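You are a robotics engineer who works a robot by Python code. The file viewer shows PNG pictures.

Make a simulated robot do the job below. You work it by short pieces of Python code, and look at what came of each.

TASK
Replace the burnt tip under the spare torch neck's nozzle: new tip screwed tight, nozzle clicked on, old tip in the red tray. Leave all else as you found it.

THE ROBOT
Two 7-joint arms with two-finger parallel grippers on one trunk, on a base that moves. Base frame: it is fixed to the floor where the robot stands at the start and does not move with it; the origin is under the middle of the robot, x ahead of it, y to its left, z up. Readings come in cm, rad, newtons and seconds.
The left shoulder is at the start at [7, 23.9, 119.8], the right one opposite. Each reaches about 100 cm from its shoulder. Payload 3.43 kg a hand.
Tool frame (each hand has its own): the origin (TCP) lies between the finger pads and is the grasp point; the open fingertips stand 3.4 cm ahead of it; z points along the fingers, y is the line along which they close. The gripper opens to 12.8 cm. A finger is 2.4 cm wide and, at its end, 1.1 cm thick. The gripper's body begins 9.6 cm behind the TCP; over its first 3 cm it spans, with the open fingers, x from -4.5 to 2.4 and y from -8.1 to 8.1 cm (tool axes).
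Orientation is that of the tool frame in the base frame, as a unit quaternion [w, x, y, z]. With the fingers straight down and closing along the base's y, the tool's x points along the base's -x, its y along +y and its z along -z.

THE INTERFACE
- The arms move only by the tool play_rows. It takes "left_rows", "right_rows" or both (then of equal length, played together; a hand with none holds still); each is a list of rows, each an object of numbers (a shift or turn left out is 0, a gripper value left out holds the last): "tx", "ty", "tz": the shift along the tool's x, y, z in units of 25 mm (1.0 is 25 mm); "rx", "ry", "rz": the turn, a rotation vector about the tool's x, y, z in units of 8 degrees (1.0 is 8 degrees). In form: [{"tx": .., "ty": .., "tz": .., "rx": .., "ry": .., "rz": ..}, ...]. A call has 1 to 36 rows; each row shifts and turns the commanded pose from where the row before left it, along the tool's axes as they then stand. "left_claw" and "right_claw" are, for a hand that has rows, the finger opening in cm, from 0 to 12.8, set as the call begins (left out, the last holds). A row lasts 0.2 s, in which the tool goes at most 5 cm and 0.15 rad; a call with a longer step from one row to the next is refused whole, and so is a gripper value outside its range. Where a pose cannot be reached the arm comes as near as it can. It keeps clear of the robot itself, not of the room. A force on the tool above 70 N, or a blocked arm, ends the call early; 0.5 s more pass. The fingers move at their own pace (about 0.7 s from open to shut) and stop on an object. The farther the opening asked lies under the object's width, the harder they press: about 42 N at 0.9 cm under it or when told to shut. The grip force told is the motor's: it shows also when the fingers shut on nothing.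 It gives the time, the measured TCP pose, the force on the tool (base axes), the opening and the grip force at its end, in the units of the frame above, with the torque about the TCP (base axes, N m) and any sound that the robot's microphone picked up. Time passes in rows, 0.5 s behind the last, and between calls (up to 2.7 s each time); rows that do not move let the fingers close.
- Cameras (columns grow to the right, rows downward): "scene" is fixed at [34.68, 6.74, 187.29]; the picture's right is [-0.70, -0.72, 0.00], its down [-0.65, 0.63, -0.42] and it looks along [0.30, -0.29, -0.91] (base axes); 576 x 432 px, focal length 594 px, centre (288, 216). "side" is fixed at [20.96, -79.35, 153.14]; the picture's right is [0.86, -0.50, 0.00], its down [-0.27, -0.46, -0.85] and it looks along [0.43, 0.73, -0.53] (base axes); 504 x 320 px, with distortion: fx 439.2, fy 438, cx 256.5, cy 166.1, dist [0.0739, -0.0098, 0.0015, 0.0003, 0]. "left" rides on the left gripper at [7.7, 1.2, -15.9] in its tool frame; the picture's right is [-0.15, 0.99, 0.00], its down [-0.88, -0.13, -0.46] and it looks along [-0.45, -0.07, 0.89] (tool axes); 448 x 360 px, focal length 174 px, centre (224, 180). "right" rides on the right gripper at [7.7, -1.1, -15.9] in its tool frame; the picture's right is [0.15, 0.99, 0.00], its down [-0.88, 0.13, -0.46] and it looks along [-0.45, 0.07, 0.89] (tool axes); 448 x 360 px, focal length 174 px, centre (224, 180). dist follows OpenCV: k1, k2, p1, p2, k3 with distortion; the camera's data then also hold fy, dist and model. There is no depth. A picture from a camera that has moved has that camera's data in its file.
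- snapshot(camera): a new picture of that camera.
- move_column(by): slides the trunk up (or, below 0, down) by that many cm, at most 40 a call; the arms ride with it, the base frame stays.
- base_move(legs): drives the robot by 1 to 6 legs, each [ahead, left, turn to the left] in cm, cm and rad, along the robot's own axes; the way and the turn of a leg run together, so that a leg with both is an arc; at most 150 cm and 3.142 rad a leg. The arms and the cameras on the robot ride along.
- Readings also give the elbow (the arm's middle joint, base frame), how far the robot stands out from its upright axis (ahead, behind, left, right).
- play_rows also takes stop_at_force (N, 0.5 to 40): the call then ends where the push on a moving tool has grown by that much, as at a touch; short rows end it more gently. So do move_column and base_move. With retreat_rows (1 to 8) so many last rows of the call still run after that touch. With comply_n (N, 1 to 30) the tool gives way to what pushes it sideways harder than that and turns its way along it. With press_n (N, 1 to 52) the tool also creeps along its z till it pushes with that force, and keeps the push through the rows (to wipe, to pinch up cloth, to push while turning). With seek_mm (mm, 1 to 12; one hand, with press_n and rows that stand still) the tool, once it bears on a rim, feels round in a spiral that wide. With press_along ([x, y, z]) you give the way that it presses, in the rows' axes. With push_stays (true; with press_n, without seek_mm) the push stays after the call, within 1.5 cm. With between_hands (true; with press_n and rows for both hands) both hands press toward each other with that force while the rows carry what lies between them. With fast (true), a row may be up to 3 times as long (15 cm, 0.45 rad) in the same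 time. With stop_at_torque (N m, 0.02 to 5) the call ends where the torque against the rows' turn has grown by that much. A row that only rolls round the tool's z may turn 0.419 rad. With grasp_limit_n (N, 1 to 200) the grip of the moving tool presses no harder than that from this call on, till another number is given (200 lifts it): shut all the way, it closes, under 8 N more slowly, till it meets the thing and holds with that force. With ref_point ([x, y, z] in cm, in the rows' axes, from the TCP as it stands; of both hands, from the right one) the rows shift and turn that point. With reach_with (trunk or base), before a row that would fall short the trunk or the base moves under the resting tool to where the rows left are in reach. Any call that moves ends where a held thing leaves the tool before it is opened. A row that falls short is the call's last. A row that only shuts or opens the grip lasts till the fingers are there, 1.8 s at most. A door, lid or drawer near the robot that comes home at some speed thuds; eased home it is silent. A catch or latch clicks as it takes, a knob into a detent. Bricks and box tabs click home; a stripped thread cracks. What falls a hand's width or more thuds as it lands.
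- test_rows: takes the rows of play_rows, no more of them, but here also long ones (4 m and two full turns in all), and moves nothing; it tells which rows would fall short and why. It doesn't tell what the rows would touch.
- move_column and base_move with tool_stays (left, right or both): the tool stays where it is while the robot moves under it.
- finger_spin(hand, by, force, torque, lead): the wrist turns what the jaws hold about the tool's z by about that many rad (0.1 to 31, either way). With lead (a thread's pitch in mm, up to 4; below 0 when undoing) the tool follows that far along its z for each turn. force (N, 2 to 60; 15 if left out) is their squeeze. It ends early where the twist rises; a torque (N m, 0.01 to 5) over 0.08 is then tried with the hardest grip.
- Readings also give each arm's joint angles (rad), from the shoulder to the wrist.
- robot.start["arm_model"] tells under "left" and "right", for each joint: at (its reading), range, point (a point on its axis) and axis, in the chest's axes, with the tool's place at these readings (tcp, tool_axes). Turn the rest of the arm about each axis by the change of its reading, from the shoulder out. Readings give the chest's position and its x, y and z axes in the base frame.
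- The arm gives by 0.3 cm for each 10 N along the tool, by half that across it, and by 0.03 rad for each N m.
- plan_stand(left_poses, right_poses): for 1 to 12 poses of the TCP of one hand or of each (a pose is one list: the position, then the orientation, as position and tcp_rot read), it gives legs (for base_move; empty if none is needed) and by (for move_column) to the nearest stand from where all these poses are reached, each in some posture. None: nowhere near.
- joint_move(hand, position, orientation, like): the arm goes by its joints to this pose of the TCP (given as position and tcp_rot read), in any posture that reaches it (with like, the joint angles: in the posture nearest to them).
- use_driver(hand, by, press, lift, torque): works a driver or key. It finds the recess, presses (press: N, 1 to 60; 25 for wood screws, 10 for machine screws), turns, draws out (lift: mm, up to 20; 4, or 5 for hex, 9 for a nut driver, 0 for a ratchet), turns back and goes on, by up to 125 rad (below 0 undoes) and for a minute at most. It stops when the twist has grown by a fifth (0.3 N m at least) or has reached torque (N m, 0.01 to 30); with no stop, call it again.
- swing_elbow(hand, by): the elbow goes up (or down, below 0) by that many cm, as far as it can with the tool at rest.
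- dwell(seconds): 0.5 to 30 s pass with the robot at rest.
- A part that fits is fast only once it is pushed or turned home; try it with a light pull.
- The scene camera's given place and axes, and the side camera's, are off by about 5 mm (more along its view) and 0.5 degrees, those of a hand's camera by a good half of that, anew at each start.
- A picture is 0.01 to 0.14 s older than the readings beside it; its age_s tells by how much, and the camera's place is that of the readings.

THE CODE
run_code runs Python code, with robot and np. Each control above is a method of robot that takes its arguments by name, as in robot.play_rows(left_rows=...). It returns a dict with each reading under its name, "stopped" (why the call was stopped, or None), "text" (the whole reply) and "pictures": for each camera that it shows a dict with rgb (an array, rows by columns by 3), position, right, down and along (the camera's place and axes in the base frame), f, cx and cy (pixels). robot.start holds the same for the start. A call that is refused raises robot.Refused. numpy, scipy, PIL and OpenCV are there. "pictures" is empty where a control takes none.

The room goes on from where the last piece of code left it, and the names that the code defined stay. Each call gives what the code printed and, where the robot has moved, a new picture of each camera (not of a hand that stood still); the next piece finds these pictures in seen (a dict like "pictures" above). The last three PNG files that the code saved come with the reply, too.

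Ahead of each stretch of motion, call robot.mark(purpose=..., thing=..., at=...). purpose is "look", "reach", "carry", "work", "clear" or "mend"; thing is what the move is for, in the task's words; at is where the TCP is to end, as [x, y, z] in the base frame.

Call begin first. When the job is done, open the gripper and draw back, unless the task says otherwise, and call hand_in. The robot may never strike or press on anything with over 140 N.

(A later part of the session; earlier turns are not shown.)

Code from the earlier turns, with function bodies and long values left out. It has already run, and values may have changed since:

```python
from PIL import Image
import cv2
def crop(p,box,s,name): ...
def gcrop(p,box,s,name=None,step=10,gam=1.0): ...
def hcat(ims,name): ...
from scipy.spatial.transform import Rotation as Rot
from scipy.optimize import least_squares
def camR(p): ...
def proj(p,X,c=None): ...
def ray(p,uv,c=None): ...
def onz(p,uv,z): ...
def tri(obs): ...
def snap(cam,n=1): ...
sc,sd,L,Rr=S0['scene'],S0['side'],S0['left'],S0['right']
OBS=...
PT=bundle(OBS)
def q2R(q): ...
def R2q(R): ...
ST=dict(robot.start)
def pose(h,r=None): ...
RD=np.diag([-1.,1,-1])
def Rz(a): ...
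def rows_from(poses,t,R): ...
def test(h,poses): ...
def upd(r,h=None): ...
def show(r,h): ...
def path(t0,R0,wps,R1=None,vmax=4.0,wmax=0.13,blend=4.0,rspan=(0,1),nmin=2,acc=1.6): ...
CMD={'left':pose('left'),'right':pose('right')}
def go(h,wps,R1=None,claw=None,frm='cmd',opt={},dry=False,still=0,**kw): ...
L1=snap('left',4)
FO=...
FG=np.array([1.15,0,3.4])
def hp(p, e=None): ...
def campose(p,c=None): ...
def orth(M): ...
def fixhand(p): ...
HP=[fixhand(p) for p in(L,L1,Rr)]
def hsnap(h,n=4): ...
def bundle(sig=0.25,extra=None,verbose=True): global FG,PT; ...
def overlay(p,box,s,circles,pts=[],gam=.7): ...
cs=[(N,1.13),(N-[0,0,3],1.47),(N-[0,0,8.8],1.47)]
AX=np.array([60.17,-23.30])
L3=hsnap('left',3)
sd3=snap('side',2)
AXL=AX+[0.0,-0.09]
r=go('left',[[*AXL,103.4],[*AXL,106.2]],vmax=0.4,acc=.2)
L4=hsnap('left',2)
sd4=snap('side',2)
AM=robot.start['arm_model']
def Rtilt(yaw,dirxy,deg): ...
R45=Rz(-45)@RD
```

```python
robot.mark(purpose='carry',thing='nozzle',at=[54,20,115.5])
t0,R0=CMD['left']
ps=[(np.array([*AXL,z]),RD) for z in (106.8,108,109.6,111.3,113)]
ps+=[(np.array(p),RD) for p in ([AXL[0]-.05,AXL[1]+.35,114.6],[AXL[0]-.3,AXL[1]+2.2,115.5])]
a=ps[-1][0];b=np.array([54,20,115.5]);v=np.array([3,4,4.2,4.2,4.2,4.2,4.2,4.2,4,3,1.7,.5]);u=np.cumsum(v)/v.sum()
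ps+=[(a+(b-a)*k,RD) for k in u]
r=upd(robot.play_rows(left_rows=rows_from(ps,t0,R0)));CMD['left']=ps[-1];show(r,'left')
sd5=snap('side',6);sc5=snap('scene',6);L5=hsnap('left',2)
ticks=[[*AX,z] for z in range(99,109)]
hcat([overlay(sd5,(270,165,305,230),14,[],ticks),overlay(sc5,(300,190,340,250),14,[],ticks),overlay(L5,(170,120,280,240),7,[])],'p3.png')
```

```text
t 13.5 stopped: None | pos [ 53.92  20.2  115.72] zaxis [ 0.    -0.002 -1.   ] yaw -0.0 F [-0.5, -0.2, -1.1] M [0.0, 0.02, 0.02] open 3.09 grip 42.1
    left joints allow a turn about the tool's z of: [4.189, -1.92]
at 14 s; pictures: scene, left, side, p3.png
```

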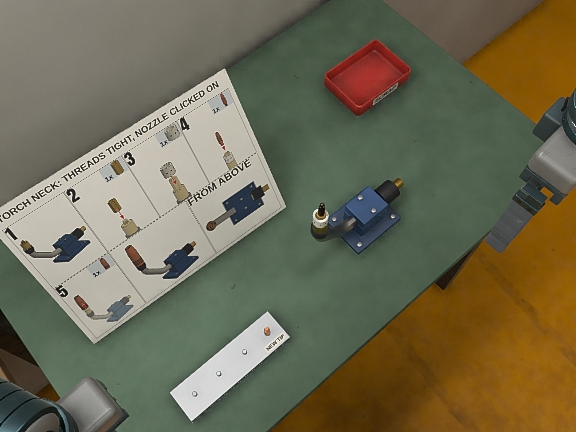

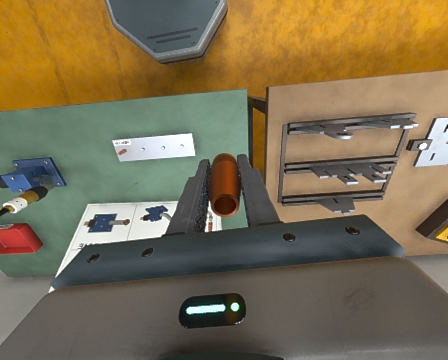

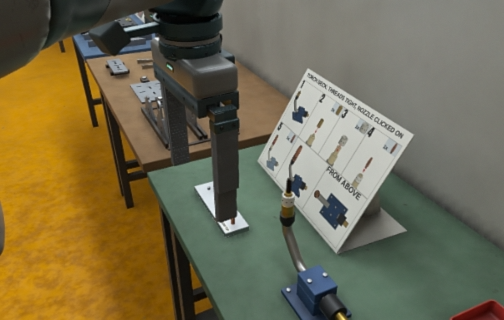

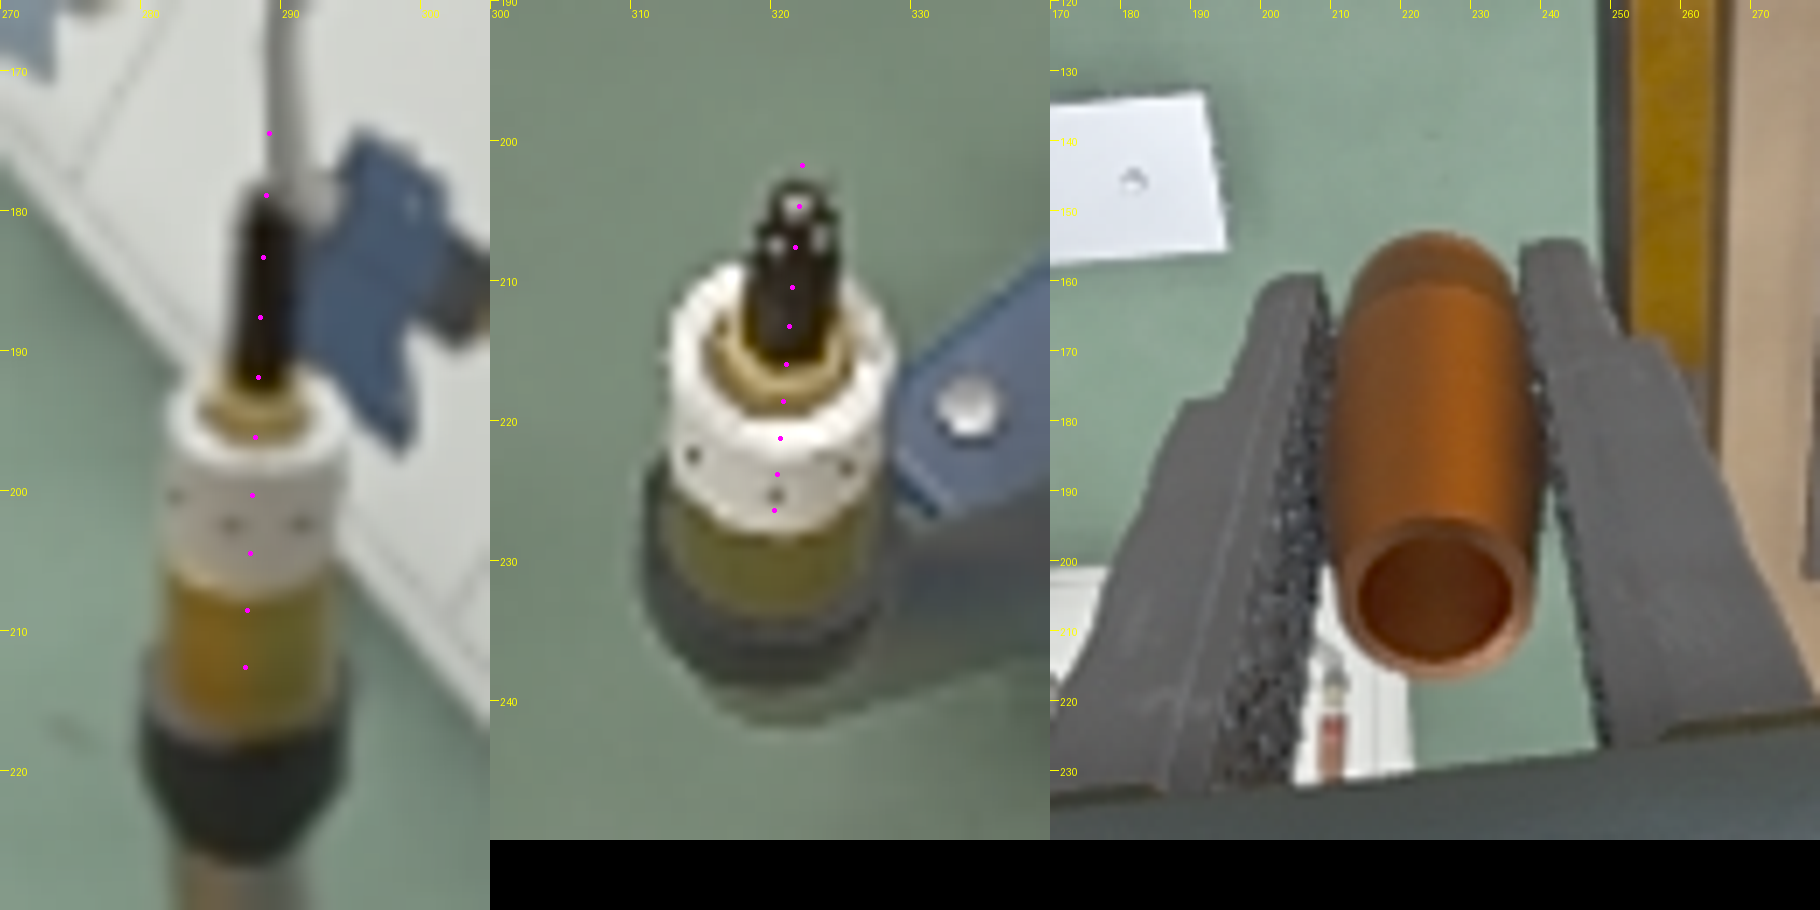

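```python
test('right',[([*AX,113],R45),([*AX,108],R45),([*AX,108],Rz(45)@RD)])
test('right',[([*AX,113],R45),([*AX,108],R45),([*AX,108],Rz(-135)@RD)])
for tl in (15,25,30):
    Rt=Rtilt(-30,[73,-34],tl)
    test('right',[([*AX,113],R45),([76,-56,102],Rt),([78,-57,91.5],Rt)])
test('right',[([*AX,113],R45),([56.2,-7,113],RD),([56.2,-7,90],RD)])
go('right',[[*AX,118],[*AX,112]],R45,dry=True)
cs2=[([*AX,103.85],.78),([*AX,103.35],1.2),([*AX,103.85],.5),([*AX,101.1],1.2),([*AX,98.6],1.2)]
hcat([overlay(sd5,(270,165,305,230),14,cs2),overlay(sc5,(300,190,340,250),14,cs2)],'p4.png')
```

```text
every row is in reach
every row is in reach
right hand would fall short: row 3 (row 3: joint 1, 2 at its end (1 is at the shoulder); short by 3.1 cm and 0.0 rad; another posture of the arm reaches the last pose; with reach_with the robot looks for a place from which the rows are in reach)
every row is in reach
every row is in reach
right hand would fall short: row 2, 3 (row 2: joint 1, 2 at its end (1 is at the shoulder); short by 8.4 cm and 0.401 rad; another posture of the arm reaches the last pose; with reach_with the robot looks for a place from which the rows are in reach)
11 every row is in reach
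at 14 s; pictures: scene, side, p4.png
```

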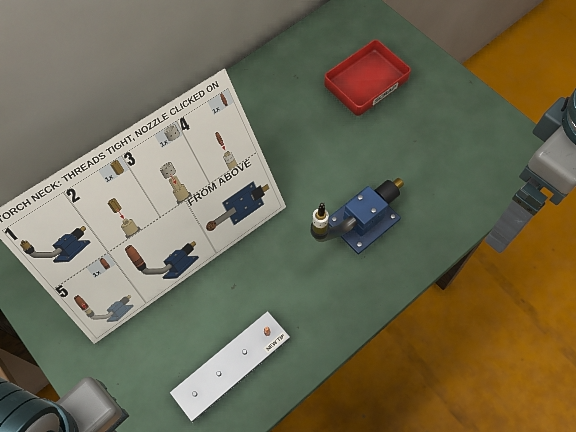

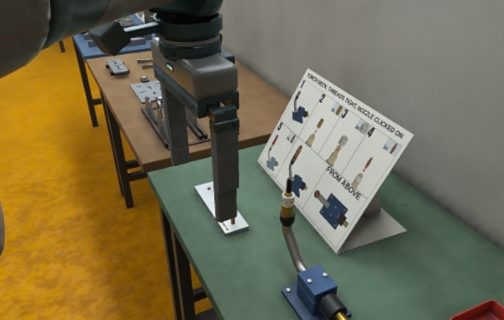

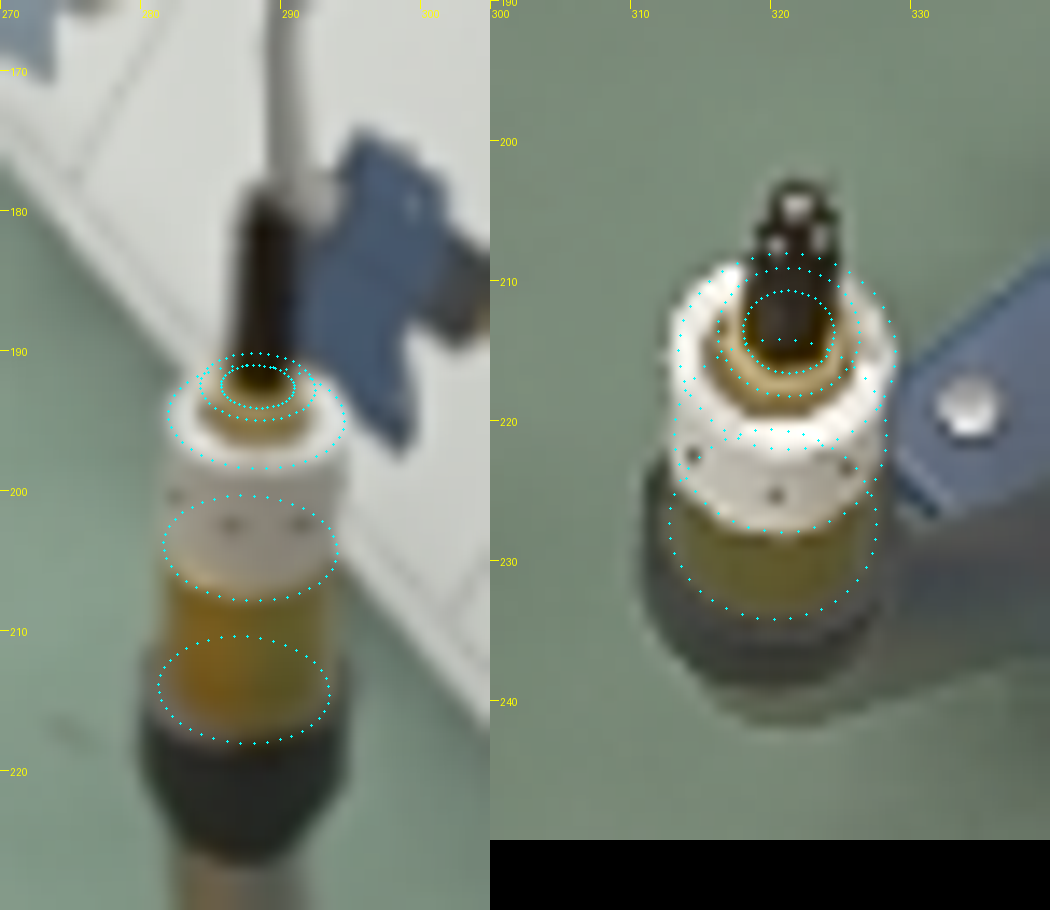

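```python
def fk(h,q):
    m=AM[h];T=np.eye(4);pts=[]
    for i in range(7):
        a=np.array(m['axis'][i]);a=a/np.linalg.norm(a);p=np.array(m['point'][i])
        pts.append((T@np.r_[p,1])[:3])
        R=Rot.from_rotvec(a*(q[i]-m['at'][i])).as_matrix();M=np.eye(4);M[:3,:3]=R;M[:3,3]=p-R@p;T=T@M
    C=np.array(ST['chest axes']).T;c=np.array(ST['chest position'])
    return c+C@(T@np.r_[m['tcp'],1])[:3],orth(C@T[:3,:3]@np.array(m['tool_axes']).T),np.array([c+C@p for p in pts])
q0=np.array(ST['right_joint angles']);print(fk('right',q0)[:2])
def ik(h,t,R,q,w=.05):
    lo,hi=np.array(AM[h]['range']).T;q=np.clip(q,lo+.02,hi-.02)
    def f(x):
        a,b,_=fk(h,x);return np.r_[a-t,30*Rot.from_matrix(R.T@b).as_rotvec(),w*(x-q)]
    s=least_squares(f,q,bounds=(lo,hi));return s.x,np.linalg.norm(s.fun[:6])
for j1 in (1.2,1.5,1.8,2.1,2.4):
  for R,nm in((R45,'45'),):
    q,e=ik('right',np.r_[AX,117],R,np.array([j1,.6,-1.4,1.5,-1.4,1.8,-1.5]),w=np.array([1,.01,.01,.01,.01,.01,.01]))
    P_=[fk('right',q0+(q-q0)*s) for s in np.linspace(0,1,9)]
    print(nm,q,round(e,3),'elbow',fk('right',q)[2][3]);print(np.array([np.r_[p[0],p[1][2,2]] for p in P_]).T)
```

```text
(array([ 37.254, -35.819, 124.572]), array([[-1.   , -0.   ,  0.003],
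       [-0.   ,  1.   , -0.   ],
       [-0.003, -0.   , -1.   ]]))
45 [ 1.704  0.663 -1.203  1.648 -1.417  2.007 -1.317] 0.021 elbow [ 42.038 -47.785 125.891]
[[ 37.254  37.131  37.762  40.073  44.047  48.91   53.645  57.496  60.17 ]
 [-35.819 -42.809 -47.32  -48.672 -46.816 -42.315 -36.16  -29.494 -23.299]
 [124.572 123.821 120.666 116.444 112.735 110.718 110.867 113.061 116.986]
 [ -1.     -0.989  -0.96   -0.923  -0.895  -0.892  -0.922  -0.971  -1.   ]]
45 [ 1.705  0.663 -1.203  1.648 -1.416  2.007 -1.317] 0.009 elbow [ 42.038 -47.781 125.907]
[[ 37.254  37.131  37.762  40.074  44.048  48.912  53.647  57.497  60.17 ]
 [-35.819 -42.81  -47.321 -48.672 -46.815 -42.312 -36.157 -29.491 -23.3  ]
 [124.572 123.822 120.666 116.444 112.735 110.72  110.871 113.067 116.994]
 [ -1.     -0.989  -0.96   -0.923  -0.895  -0.892  -0.922  -0.971  -1.   ]]
45 [ 1.8    0.685 -1.354  1.648 -1.353  1.912 -1.336] 0.0 elbow [ 40.981 -48.454 128.661]
[[ 37.254  37.112  37.804  40.251  44.344  49.21   53.81   57.499  60.17 ]
 [-35.819 -42.767 -47.109 -48.165 -45.956 -41.17  -34.965 -28.645 -23.3  ]
 [124.572 123.746 120.502 116.257 112.635 110.771 111.017 113.174 117.   ]
 [ -1.     -0.987  -0.954  -0.911  -0.878  -0.876  -0.912  -0.968  -1.   ]]
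45 [ 2.1    0.681 -1.819  1.647 -1.159  1.636 -1.427] 0.0 elbow [ 37.71  -48.335 137.09 ]
[[ 37.254  37.057  38.055  41.082  45.61   50.366  54.358  57.481  60.17 ]
 [-35.819 -42.652 -46.317 -46.141 -42.446 -36.489 -30.125 -25.268 -23.3  ]
 [124.572 123.374 119.692 115.308 112.007 110.659 111.15  113.141 117.   ]
 [ -1.     -0.98   -0.925  -0.856  -0.808  -0.812  -0.872  -0.956  -1.   ]]
45 [ 2.4    0.546 -2.324  1.647 -0.887  1.338 -1.609] 0.0 elbow [ 34.071 -44.017 146.363]
[[ 37.254  37.023  38.618  42.482  47.269  51.305  54.2    56.963  60.17 ]
 [-35.819 -42.3   -44.616 -42.214 -36.043 -28.393 -22.217 -20.109 -23.3  ]
 [124.572 122.633 118.264 113.84  111.145 110.324 110.601 112.117 117.   ]
 [ -1.     -0.965  -0.869  -0.754  -0.685  -0.706  -0.811  -0.939  -1.   ]]
at 14 s; pictures: none, as the robot has not moved
```

```python
RW=Rz(-55)@RD
q,e=ik('right',np.r_[AX,120],RW,np.array([2.1,.6,-1.8,1.5,-1.2,1.7,-1.3]),w=np.array([1,.01,.01,.01,.01,.01,.01]));print(q,e)
for nm,t,R in(('rack',[56.2,-7,90],RW),('tray',[78,-57,91.5],Rtilt(-40,[73,-34],20)),('neck',[*AX,107.8],RW)): print(nm,*ik('right',np.array(t),R,q))
robot.mark(purpose='reach',thing='old tip',at=[*AX,107.8])
try:
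    r=upd(robot.joint_move(hand='right',position=[*AX,120],orientation=R2q(RW),like=list(q)));print(r['text'])
    CMD['right']=(np.r_[AX,120],RW)
    R1=hsnap('right',4)
    gcrop(R1,(150,60,310,200),8,'p5.png',gam=.7)
except robot.Refused as ex: print('refused',ex)
```

```text
[ 2.1    0.671 -1.748  1.601 -1.154  1.716 -1.257] 7.992701205471596e-07
rack [ 1.658  0.418 -1.865  1.824 -1.556  1.3   -0.789] 0.00012836569735014036
tray [ 1.641  0.843 -1.946  0.981 -1.551  1.038 -2.263] 0.0002472114188878222
neck [ 1.946  0.721 -1.813  1.749 -1.293  1.532 -1.192] 4.255952819915906e-05
time: 20.7
left_position: [53.96, 20.16, 115.44]
left_tcp_rot: [0.0, 0.0, 1.0, -0.002]
left_wrist_force: [-0.5, 0.4, -1.9]
left_moment: [-0.01, 0.03, -0.01]
left_opening: 3.09
left_grip_force: 42.2
left_joint angles: [1.904, 0.726, -1.478, 1.899, 1.911, -1.777, 1.223]
left_elbow: [39.08, 49.74, 131.31]
right_position: [60.19, -23.41, 119.82]
right_tcp_rot: [0.0, 0.462, 0.887, 0.001]
right_wrist_force: [0.5, -0.9, 0.2]
right_moment: [0.0, -0.02, -0.01]
right_opening: 12.79
right_grip_force: 0.0
right_joint angles: [2.072, 0.682, -1.686, 1.623, -1.175, 1.749, -1.227]
right_elbow: [38.32, -48.47, 136.61]
trunk travel left (down, up): [-67.8, 26.2]
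robot x, y, heading: [0.41, 0.02, 0.002]
stands out: [67.6, 29.9, 57.1, 56.2]
chest position: [0.43, 0.09, 119.83]
chest axes: [[1.0, 0.0, -0.0043], [0.0, 1.0, 0.0], [0.0043, 0.0, 1.0]]
at 21 s; pictures: scene, right, side, p5.png
```

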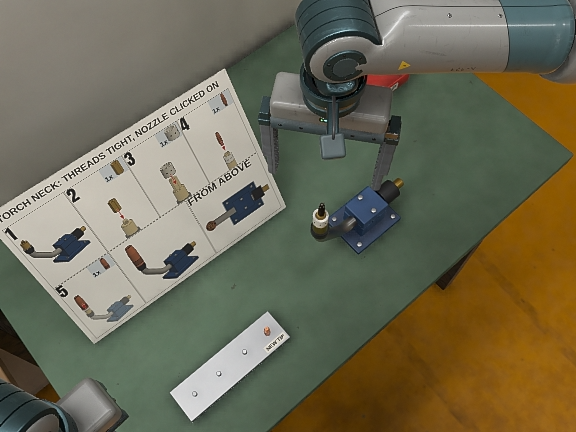

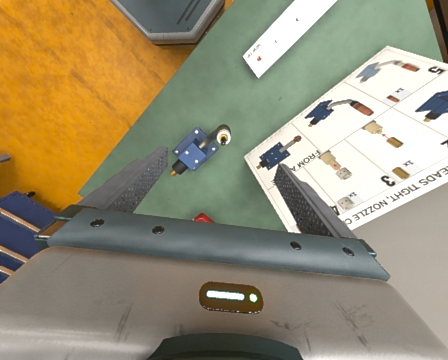

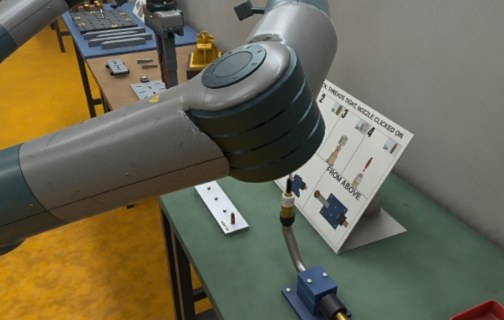

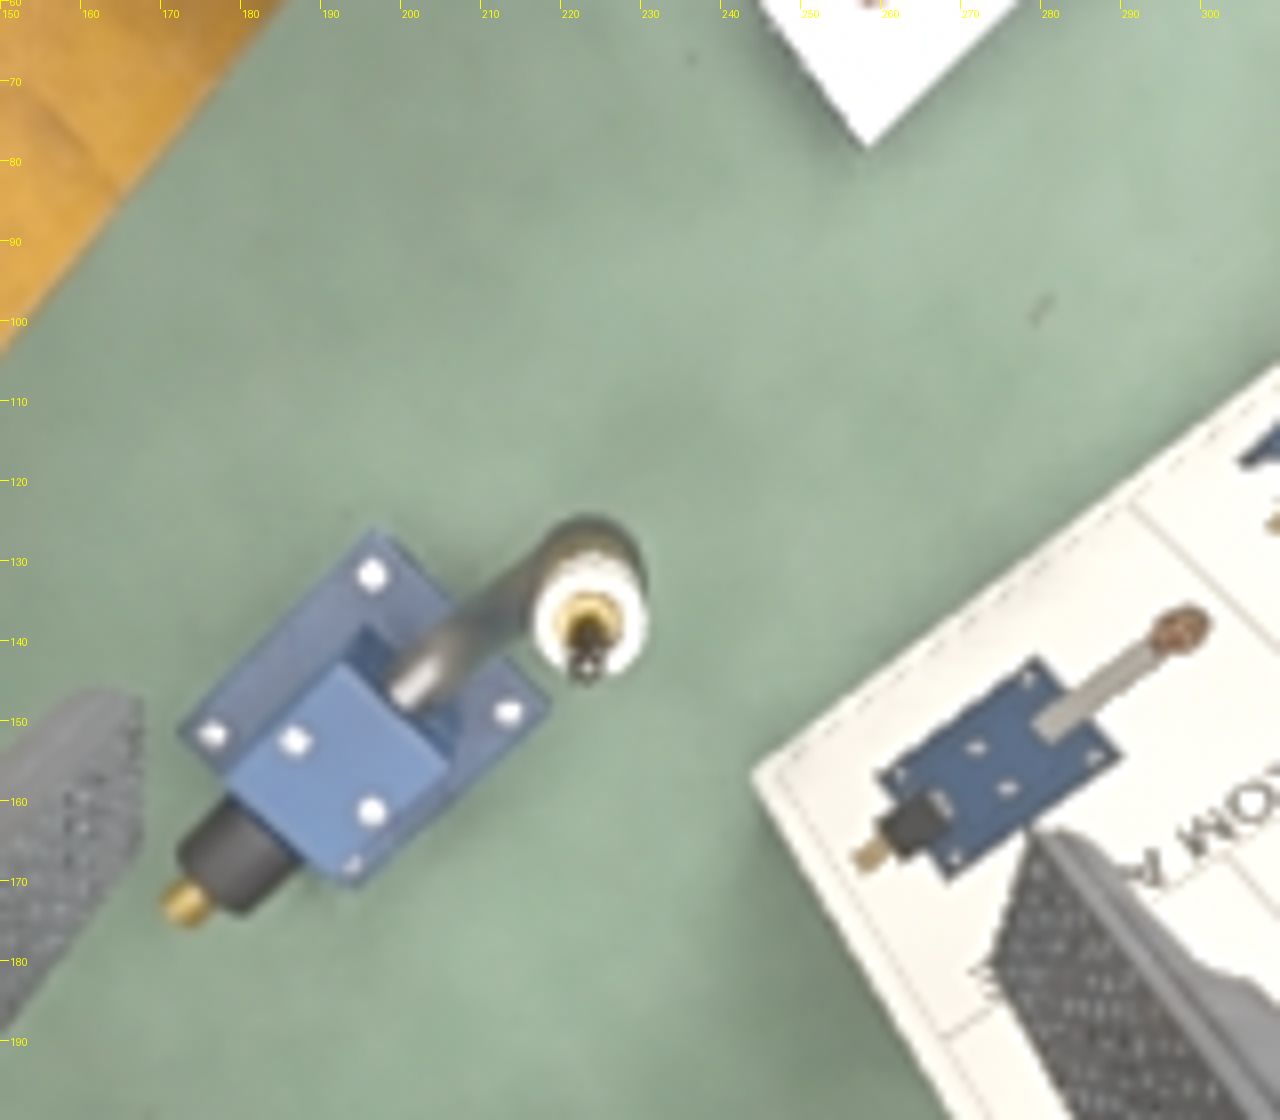

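```python
sd6=snap('side',6);sc6=snap('scene',4)
HP.append(R1)
for k,uv in dict(s_top_near=(186.9,152.6),s_top_far=(196.5,161.4),s_nl=(196.5,131.8),s_fl=(213.6,149.0),s_nr=(176.6,151.7),rack_fr=(258.5,78.6)).items():
    print(k,proj(R1,PT[k])-uv);OBS[k].append((R1,uv))
print(proj(R1,np.r_[AX,107]))
r=go('right',[[*AX,111.2]],claw=2.6,vmax=3)
R2=hsnap('right',6);sc7=snap('scene',4);sd7=snap('side',3)
hcat([overlay(R2,(195,125,255,195),14,cs2,[[*AX,107]],gam=1),overlay(sc7,(295,165,350,245),12,cs2)],'p6.png')
gcrop(R2,(145,115,245,215),10,'p7.png')
```

```text
s_top_near [ 0.161 -0.047]
s_top_far [0.135 0.064]
s_nl [ 0.197 -0.061]
s_fl [ 0.111 -0.091]
s_nr [0.219 0.086]
rack_fr [-0.062 -0.538]
[223.236 142.901]
t 22.4 stopped: None | pos [ 60.13 -23.36 111.05] zaxis [-0.001 -0.002 -1.   ] yaw -55.18 F [-0.2, 0.1, 0.5] M [-0.01, -0.01, 0.02] open 2.6 grip 0.0
    right joints allow a turn about the tool's z of: [4.363, -1.745]
   err [-0.04 -0.06 -0.15]
at 22 s; pictures: scene, right, side, p6.png, p7.png
```

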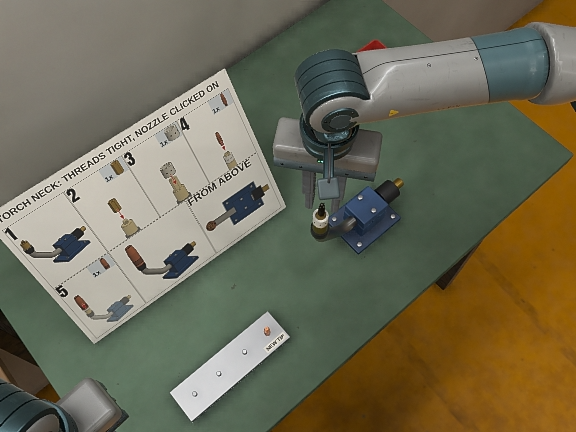

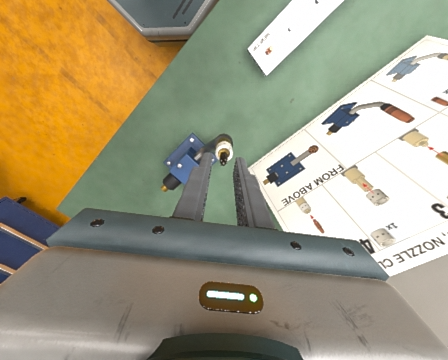

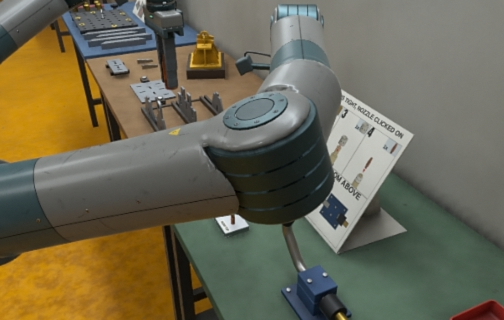

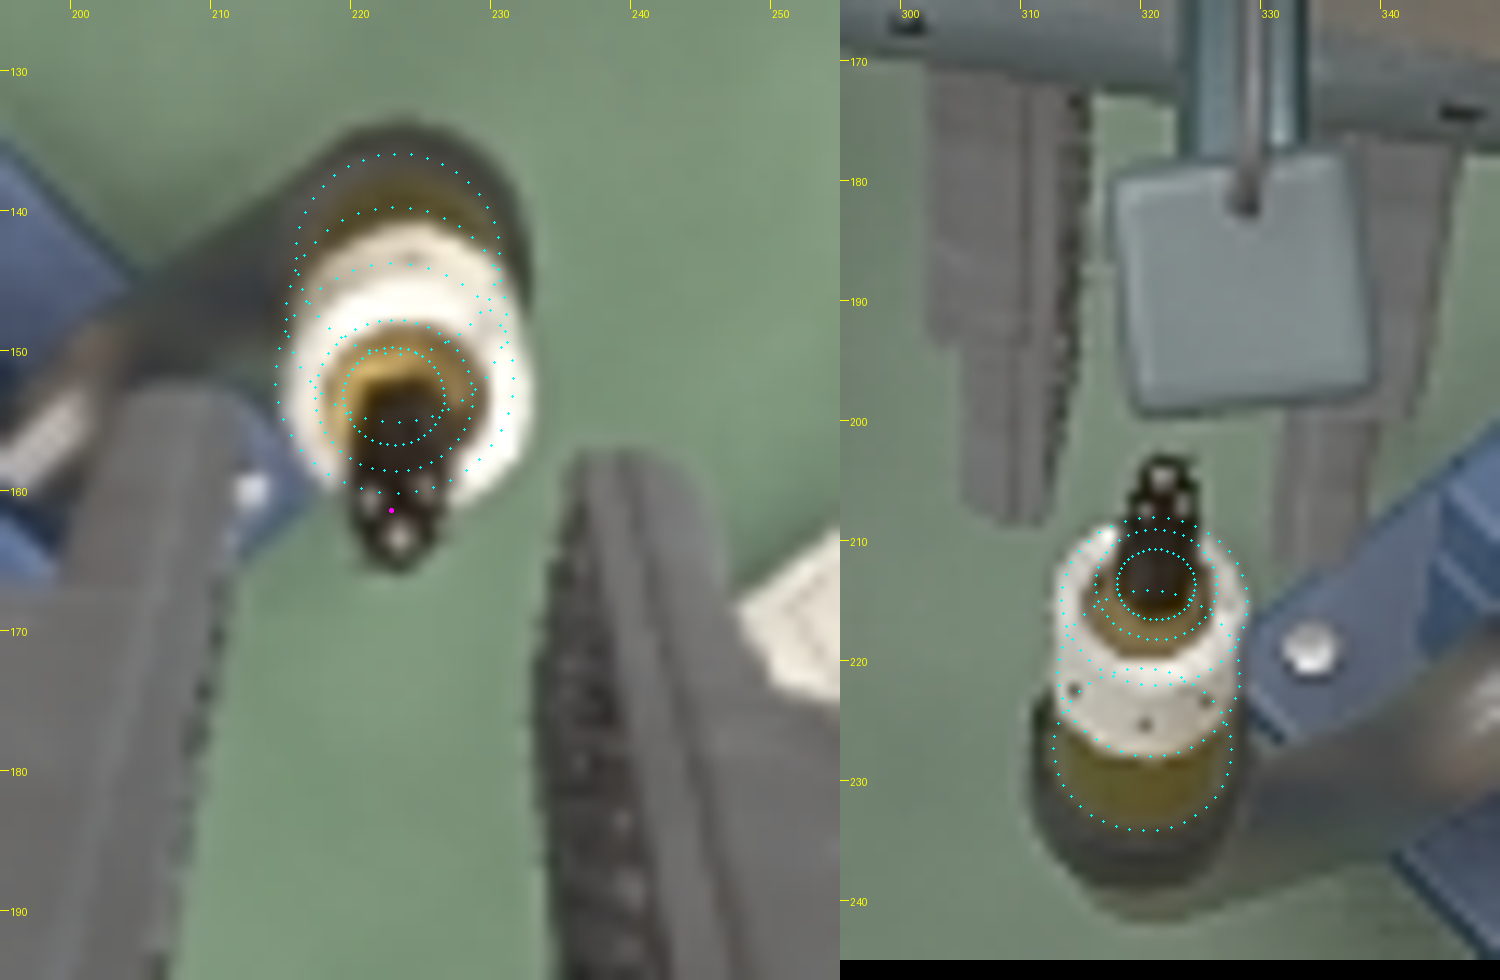

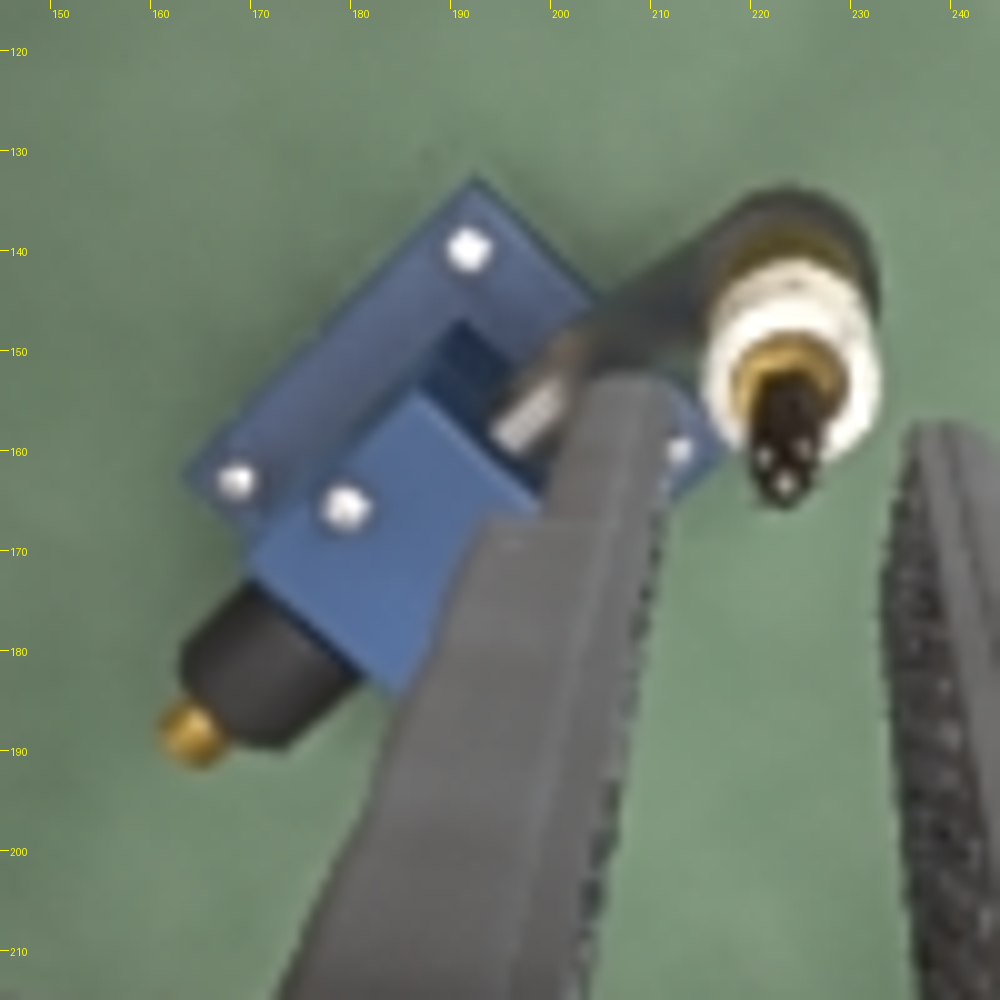

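```python
HP+= [R2,L3]
for k,uv in dict(s_top_near=(179.6,165.7),s_nl=(191.9,139.8),s_nr=(168.6,163.0)).items():
    print(k,proj(R2,PT[k])-uv);OBS[k].append((R2,uv))
for k,uv in dict(noztop=(224.8,205.2),s_nl=(183.9,123.9),s_fl=(190.2,159.0)).items():
    print(k,proj(L3,PT[k])-uv);OBS[k].append((L3,uv))
OBS['oldtop']=[(sc5,(321.8,204.6)),(R1,(223.5,143.3)),(R2,(223.5,163.4)),(sd5,(288.8,178.3)),(L,(87.5,120.1)),(L1,(225.1,159.0)),(L3,(224.4,204.2))]
OBS['holder']=[(R2,(223.9,153.8)),(R1,(223.6,138.0)),(sc5,(321.0,213.7)),(sd5,(288.3,192.6))]
FO+=[(R2,R2,1,1,2.6,(235.8,157.4)),(R2,R2,-1,1,2.6,(233.0,175)),(sc7,R2,1,1,2.6,(312.3,208.9))]
bundle()
t,R=hp(R2);print('tip in tool',R.T@(PT['oldtop']-t),R.T@(PT['holder']-t))
def fcorners(q,op=None):
    t,R=hp(q);op=q['open'] if op is None else op
    return [t+R@[sx*FG[0],sy*(op/2+FG[1]),FG[2]] for sx in(1,-1) for sy in(1,-1)]
hcat([overlay(sc6,(255,150,300,190),12,[],fcorners(R1)),overlay(sc6,(360,160,405,200),12,[],fcorners(R1)),overlay(sd6,(215,200,255,240),12,[],[PT['newtop']])],'p8.png')
```

```text
s_top_near [ 0.102 -0.707]
s_nl [-0.091 -0.61 ]
s_nr [ 0.151 -0.635]
noztop [-0.351 -0.405]
s_nl [-0.159 -0.451]
s_fl [ 0.166 -0.229]
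scene [-0.138 -0.211  0.662] [-0.056 -0.836  0.405]
side [-0.341  0.03   0.115] [-0.093 -0.025  0.001]
left [-0.055 -0.213  0.312] [0.049 0.041 0.057]
right [0.13  0.044 0.102] [ 0.153 -0.016 -0.191]
FG [1.134 0.048 3.337]
e left [ 0.019  0.01  -0.01 ] [ 0.027 -0.036  0.01 ] [ 67.067  -3.732 118.902]
e left [ 0.022 -0.009  0.044] [-0.014  0.006 -0.012] [ 60.183 -23.425 113.049]
e right [ 0.008 -0.007 -0.007] [-0.098 -0.012 -0.015] [ 37.783 -36.031 124.294]
e right [ 0.012 -0.013  0.011] [ 0.01  -0.014  0.046] [ 60.21  -23.351 119.942]
e right [-0.065  0.03  -0.031] [0.044 0.009 0.005] [ 60.158 -23.315 111.105]
e left [-0.012 -0.009 -0.001] [0.003 0.015 0.002] [ 59.955 -23.284 103.31 ]
noztop [ 60.187 -23.295 107.454] [0.038 0.029 0.116] -0.1,0.2 0.0,-0.0 0.1,-0.1 0.1,-0.2 -0.2,0.2
s_top_near [ 57.784 -34.637  92.016] [0.05  0.051 0.147] 0.1,0.0 -0.0,0.1 -0.1,-0.0 0.1,0.1 -0.1,0.0 0.0,0.0 0.1,-0.1
s_top_far [ 61.178 -34.832  91.998] [0.059 0.053 0.155] -0.1,0.2 -0.1,0.0 -0.1,-0.0 -0.2,0.2 0.0,0.1
s_nl [ 56.369 -30.214  86.243] [0.053 0.05  0.161] -0.0,0.0 0.1,-0.0 0.1,-0.0 0.0,0.1 -0.1,-0.1 0.1,-0.0 -0.0,-0.0 -0.1,-0.1
s_nr [ 55.805 -38.795  86.177] [0.059 0.077 0.188] 0.0,0.1 0.0,-0.0 0.0,0.1 -0.2,-0.0 0.0,0.1 0.1,-0.1
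s_fl [ 63.123 -30.622  86.248] [0.067 0.062 0.193] 0.0,-0.0 -0.1,-0.0 -0.1,-0.2 0.1,0.1 -0.0,-0.0 0.1,0.0
rack_nr [53.072 -9.34  86.154] [0.061 0.056 0.168] 0.2,-0.1 -0.0,0.0 0.2,0.1 0.1,0.0
rack_fr [59.131 -9.699 86.236] [0.062 0.054 0.171] -0.1,-0.3 -0.0,0.1 -0.0,-0.0 -0.0,-0.0 -0.0,-0.3
rack_nl [54.395 11.659 86.311] [0.079 0.095 0.191] 0.2,0.1 0.1,-0.1 0.0,0.1 -0.1,-0.1 0.1,0.1
rack_fl [60.394 11.297 86.395] [0.083 0.095 0.2  ] -0.1,-0.1 -0.1,-0.1 -0.1,-0.1 0.0,-0.1
newtop [56.268 -7.009 89.342] [0.066 0.065 0.285] -0.1,0.1 -0.1,0.0
oldtop [ 60.207 -23.303 107.236] [0.036 0.028 0.116] 0.2,-0.3 -0.1,0.0 -0.1,-0.2 0.3,-0.2 0.0,0.2 0.0,0.1 0.2,-0.2
holder [ 60.205 -23.247 103.881] [0.043 0.035 0.126] -0.1,0.2 0.0,0.3 -0.0,0.4 -0.1,-0.1
fingers -0.1,-0.3 0.1,0.0 -0.3,0.1 -0.2,-0.2 0.0,0.1 0.0,-0.0 0.2,0.1 0.2,0.4 0.1,0.0 0.0,0.0 0.2,0.1 -0.7,0.5 0.0,-0.1 0.1,-0.2 -0.4,-0.3 -0.1,-0.7
tip in tool [-0.019  0.052  3.869] [0.028 0.087 7.223]
at 22 s; pictures: p8.png
```

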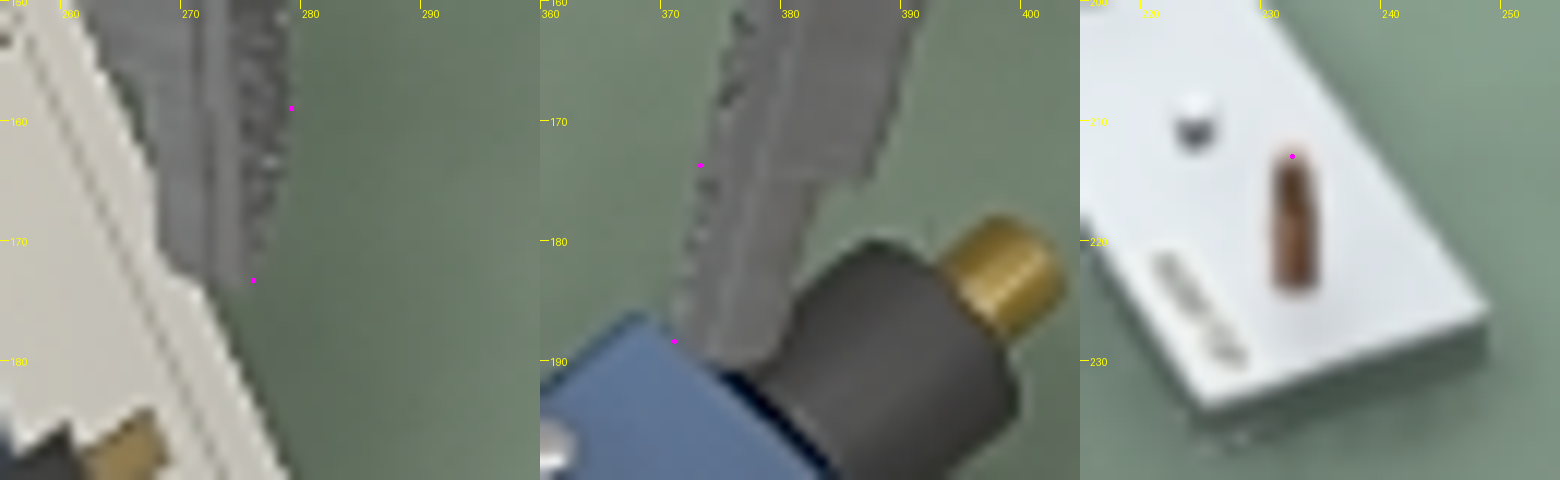

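```python
AX=np.array([60.20,-23.285])
AXR=np.array([60.21,-23.27])
r=go('right',[[*AXR,110.5],[*AXR,107.8]],vmax=1.5,acc=.8)
R3=hsnap('right',5);sc8=snap('scene',3)
cs2=[([*AX,103.9],.78),([*AX,103.4],1.2)]
i1=overlay(R3,(195,135,255,205),12,cs2,[PT['oldtop']],gam=1)
robot.mark(purpose='work',thing='old tip',at=[*AXR,107.9])
r=upd(robot.finger_spin(hand='right',by=-3.1,force=40,torque=0.8,lead=-1.25));show(r,'right')
R4=hsnap('right',5)
hcat([i1,overlay(R4,(195,135,255,205),12,cs2,[PT['oldtop']],gam=1)],'p9.png')
```

```text
t 23.7 stopped: None | pos [ 60.24 -23.36 107.8 ] zaxis [ 0.  0. -1.] yaw -55.18 F [0.4, 0.6, 0.5] M [0.03, 0.03, -0.01] open 2.6 grip 0.0
    right joints allow a turn about the tool's z of: [4.363, -1.745]
   err [ 0.03 -0.09  0.  ]
t 34.8 stopped: None | pos [ 60.19 -23.38 107.82] zaxis [-0.002  0.002 -1.   ] yaw 2.98 F [-0.5, -0.1, -0.4] M [-0.04, 0.0, 0.0] open 1.68 grip 0.0
    fingers rolled: -3.107
    strokes: 2
at 35 s; pictures: scene, right, side, p9.png
```

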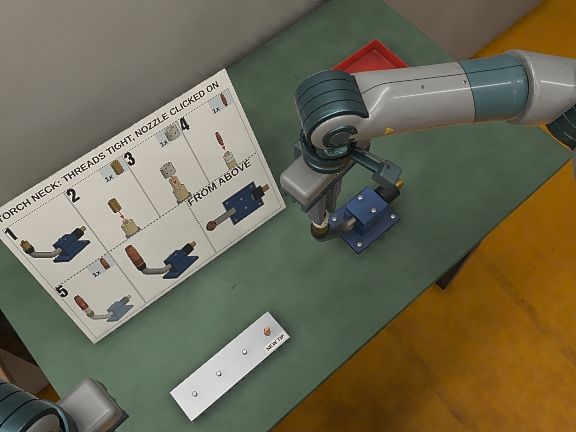

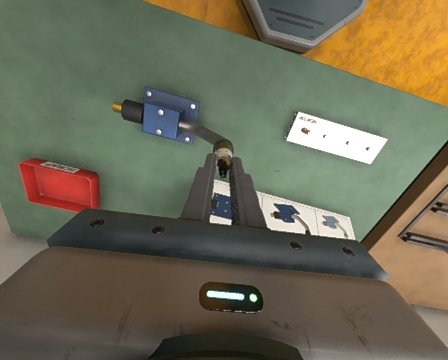

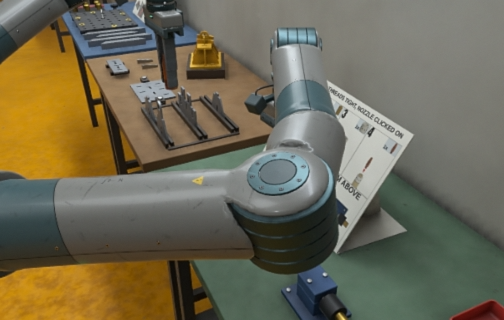

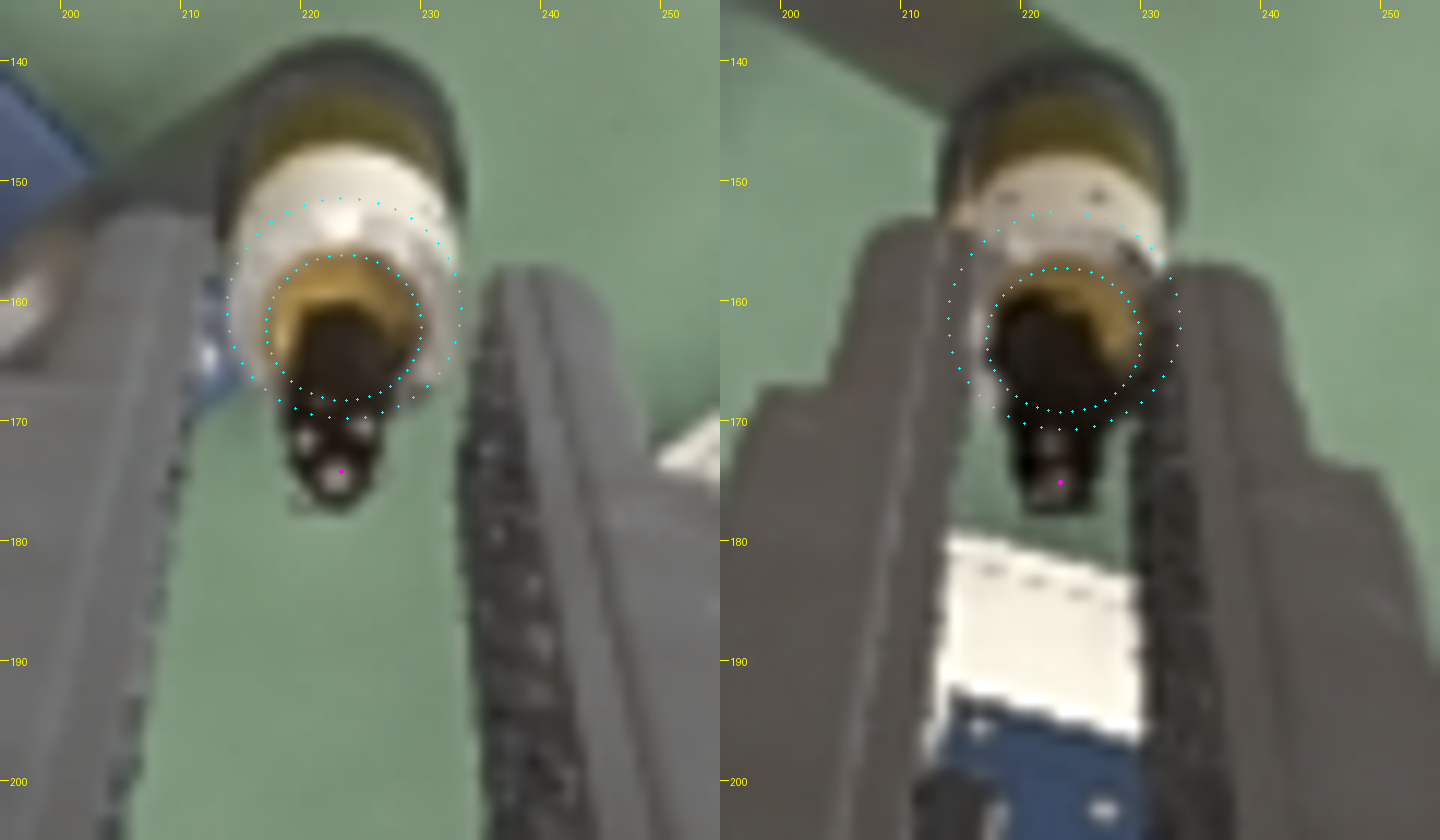

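```python
print(r['text'])
R4=hsnap('right',12)
def topview(p,z,half=1.0,n=500,gam=.5,C=None):
    C=AX if C is None else C
    g=np.linspace(-half,half,n);X,Y=np.meshgrid(g,-g)
    uv=proj(p,np.c_[C[0]+X.ravel(),C[1]+Y.ravel(),np.full(n*n,z)])-.5
    a=cv2.remap(p['rgb'],uv[:,0].reshape(n,n).astype('f4'),uv[:,1].reshape(n,n).astype('f4'),cv2.INTER_CUBIC)
    return Image.fromarray((255*(a/255.)**gam).astype(np.uint8))
hcat([topview(p,106.8) for p in (L3,R3,R4)],'p10.png')
```

```text
time: 34.8
left_position: [53.96, 20.15, 115.44]
left_tcp_rot: [0.0, 0.0, 1.0, -0.002]
left_wrist_force: [-0.2, -0.9, -2.0]
left_mean force: [0.09, -0.2, -1.78]
left_moment: [0.01, 0.0, 0.0]
left_opening: 3.09
left_grip_force: 41.7
left_joint angles: [1.906, 0.724, -1.478, 1.897, 1.913, -1.778, 1.222]
left_elbow: [39.08, 49.74, 131.31]
right_position: [60.19, -23.38, 107.82]
right_tcp_rot: [-0.001, -0.026, 1.0, 0.001]
right_wrist_force: [-0.5, -0.1, -0.4]
right_mean force: [-0.17, 0.17, 0.09]
right_moment: [-0.04, 0.0, 0.0]
right_opening: 1.68
right_grip_force: 0.0
right_joint angles: [1.759, 0.742, -1.52, 1.77, -1.4, 1.714, -2.149]
right_elbow: [40.17, -50.58, 126.05]
trunk travel left (down, up): [-67.7, 26.3]
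robot x, y, heading: [0.41, 0.02, 0.002]
stands out: [65.5, 29.9, 57.1, 57.8]
chest position: [0.49, -0.09, 119.69]
chest axes: [[1.0, 0.0, -0.0044], [0.0, 1.0, 0.0], [0.0044, 0.0, 1.0]]
fingers rolled: -3.107
strokes: 2
at 35 s; pictures: p10.png
```

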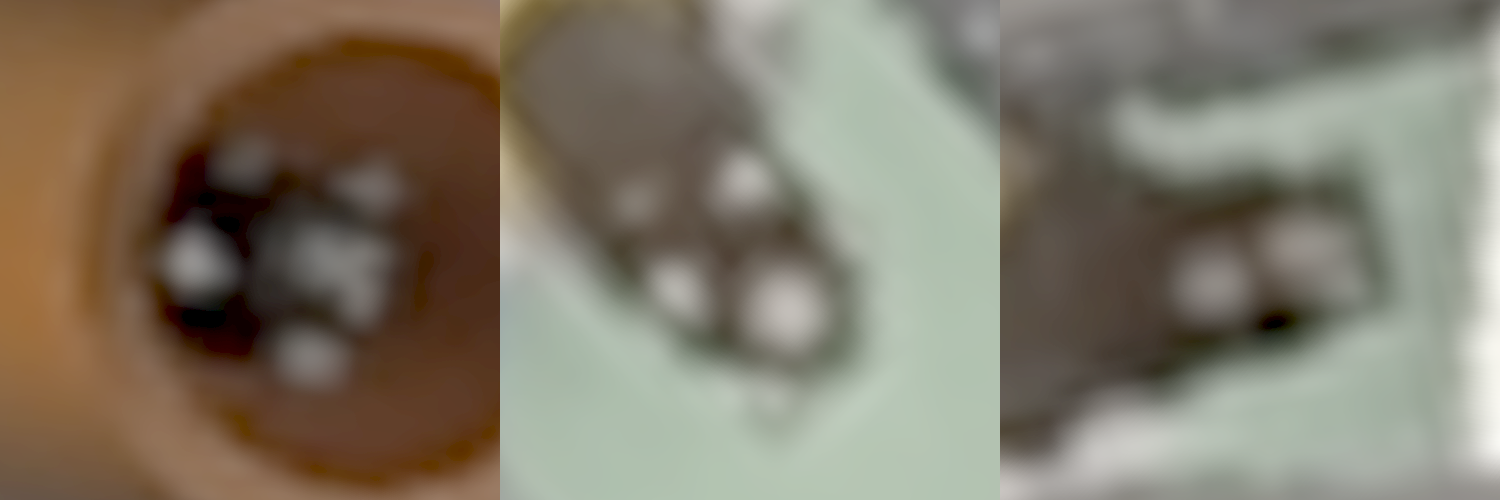

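```python
B={'A':[(L3,(223.7,198.5)),(R3,(220.7,171.4)),(sc5,(323.6,206.8)),(R2,(221.5,160.5)),(L,(87.3,117.4))],
'B':[(L3,(228.3,205.2)),(R3,(225.5,170.3)),(sc5,(320.4,207.5)),(R2,(225.5,159.8)),(L,(90.5,121.5))],
'C':[(L3,(219.9,203.9)),(R3,(220,177))],'D':[(L3,(228.6,200)),(R3,(222.7,168.6))]}
BX={k:tri(o)[0] for k,o in B.items()}
for k,X in BX.items():
    d=X[:2]-AX;print(k,X,np.hypot(*d),np.degrees(np.arctan2(d[1],d[0])))
ims=[gcrop(R4,(214,162,232,182),22,gam=.45)]
for a in (0,90,135,178):
    ims.append(overlay(R4,(214,162,232,182),22,[],[np.r_[AX,0]+Rz(a)@(X-np.r_[AX,0])+[0,0,a/360*.125] for X in BX.values()]+[PT['oldtop']],gam=.45))
hcat(ims,'p11.png')
```

```text
A [ 59.839 -23.306 106.994] 0.36114471730701847 -176.71994420267117
B [ 60.213 -22.908 107.147] 0.3770341436169741 88.06249811945959
C [ 60.091 -23.692 107.362] 0.4213391584769687 -105.0413094186782
D [ 59.676 -22.868 107.467] 0.6695527810176619 141.47721883111802
at 35 s; pictures: p11.png
```

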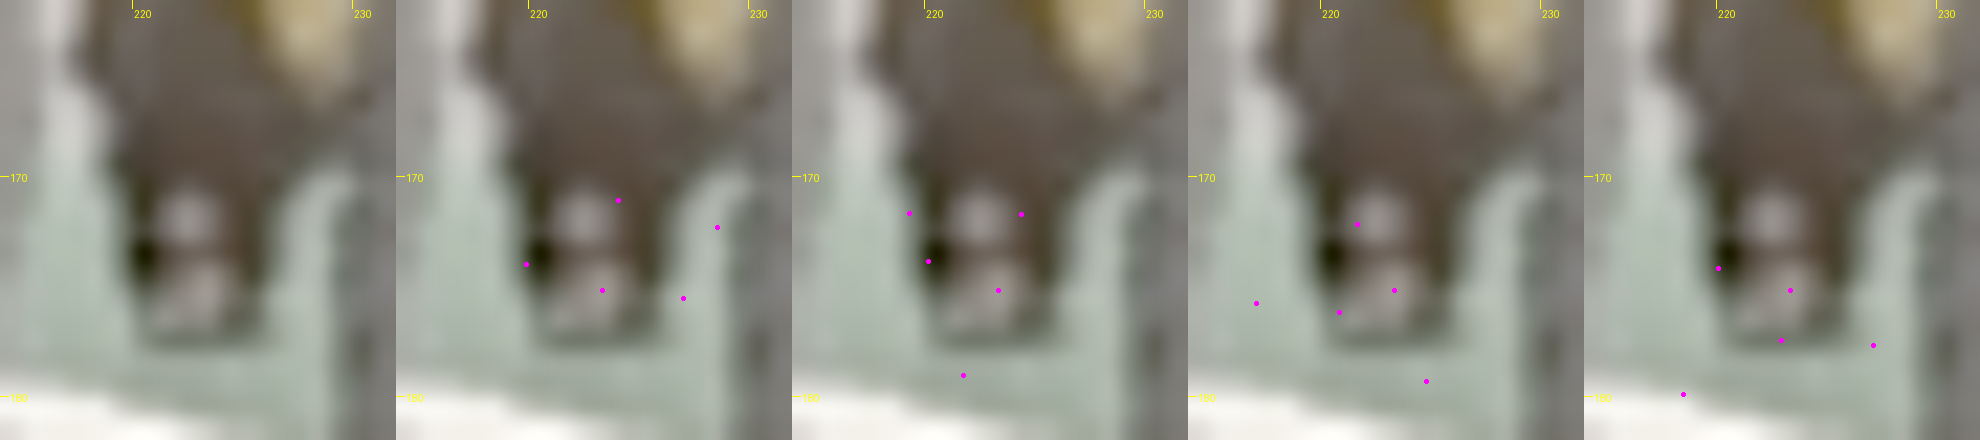

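```python
robot.mark(purpose='work',thing='old tip',at=[*AXR,108.5])
r=upd(robot.finger_spin(hand='right',by=-19,force=30,torque=0.8,lead=-1.25));show(r,'right')
R5=hsnap('right',6)
overlay(R5,(195,135,255,205),12,cs2,[PT['oldtop']],gam=.7).save('p12.png')
```

```text
t 82.0 stopped: None | pos [ 60.15 -23.49 108.36] zaxis [-0.008  0.001 -1.   ] yaw 11.36 F [0.3, -0.4, 1.1] M [0.01, 0.02, 0.03] open 1.57 grip 0.0
    fingers rolled: -19.007
    strokes: 7
at 82 s; pictures: scene, right, side, p12.png
```

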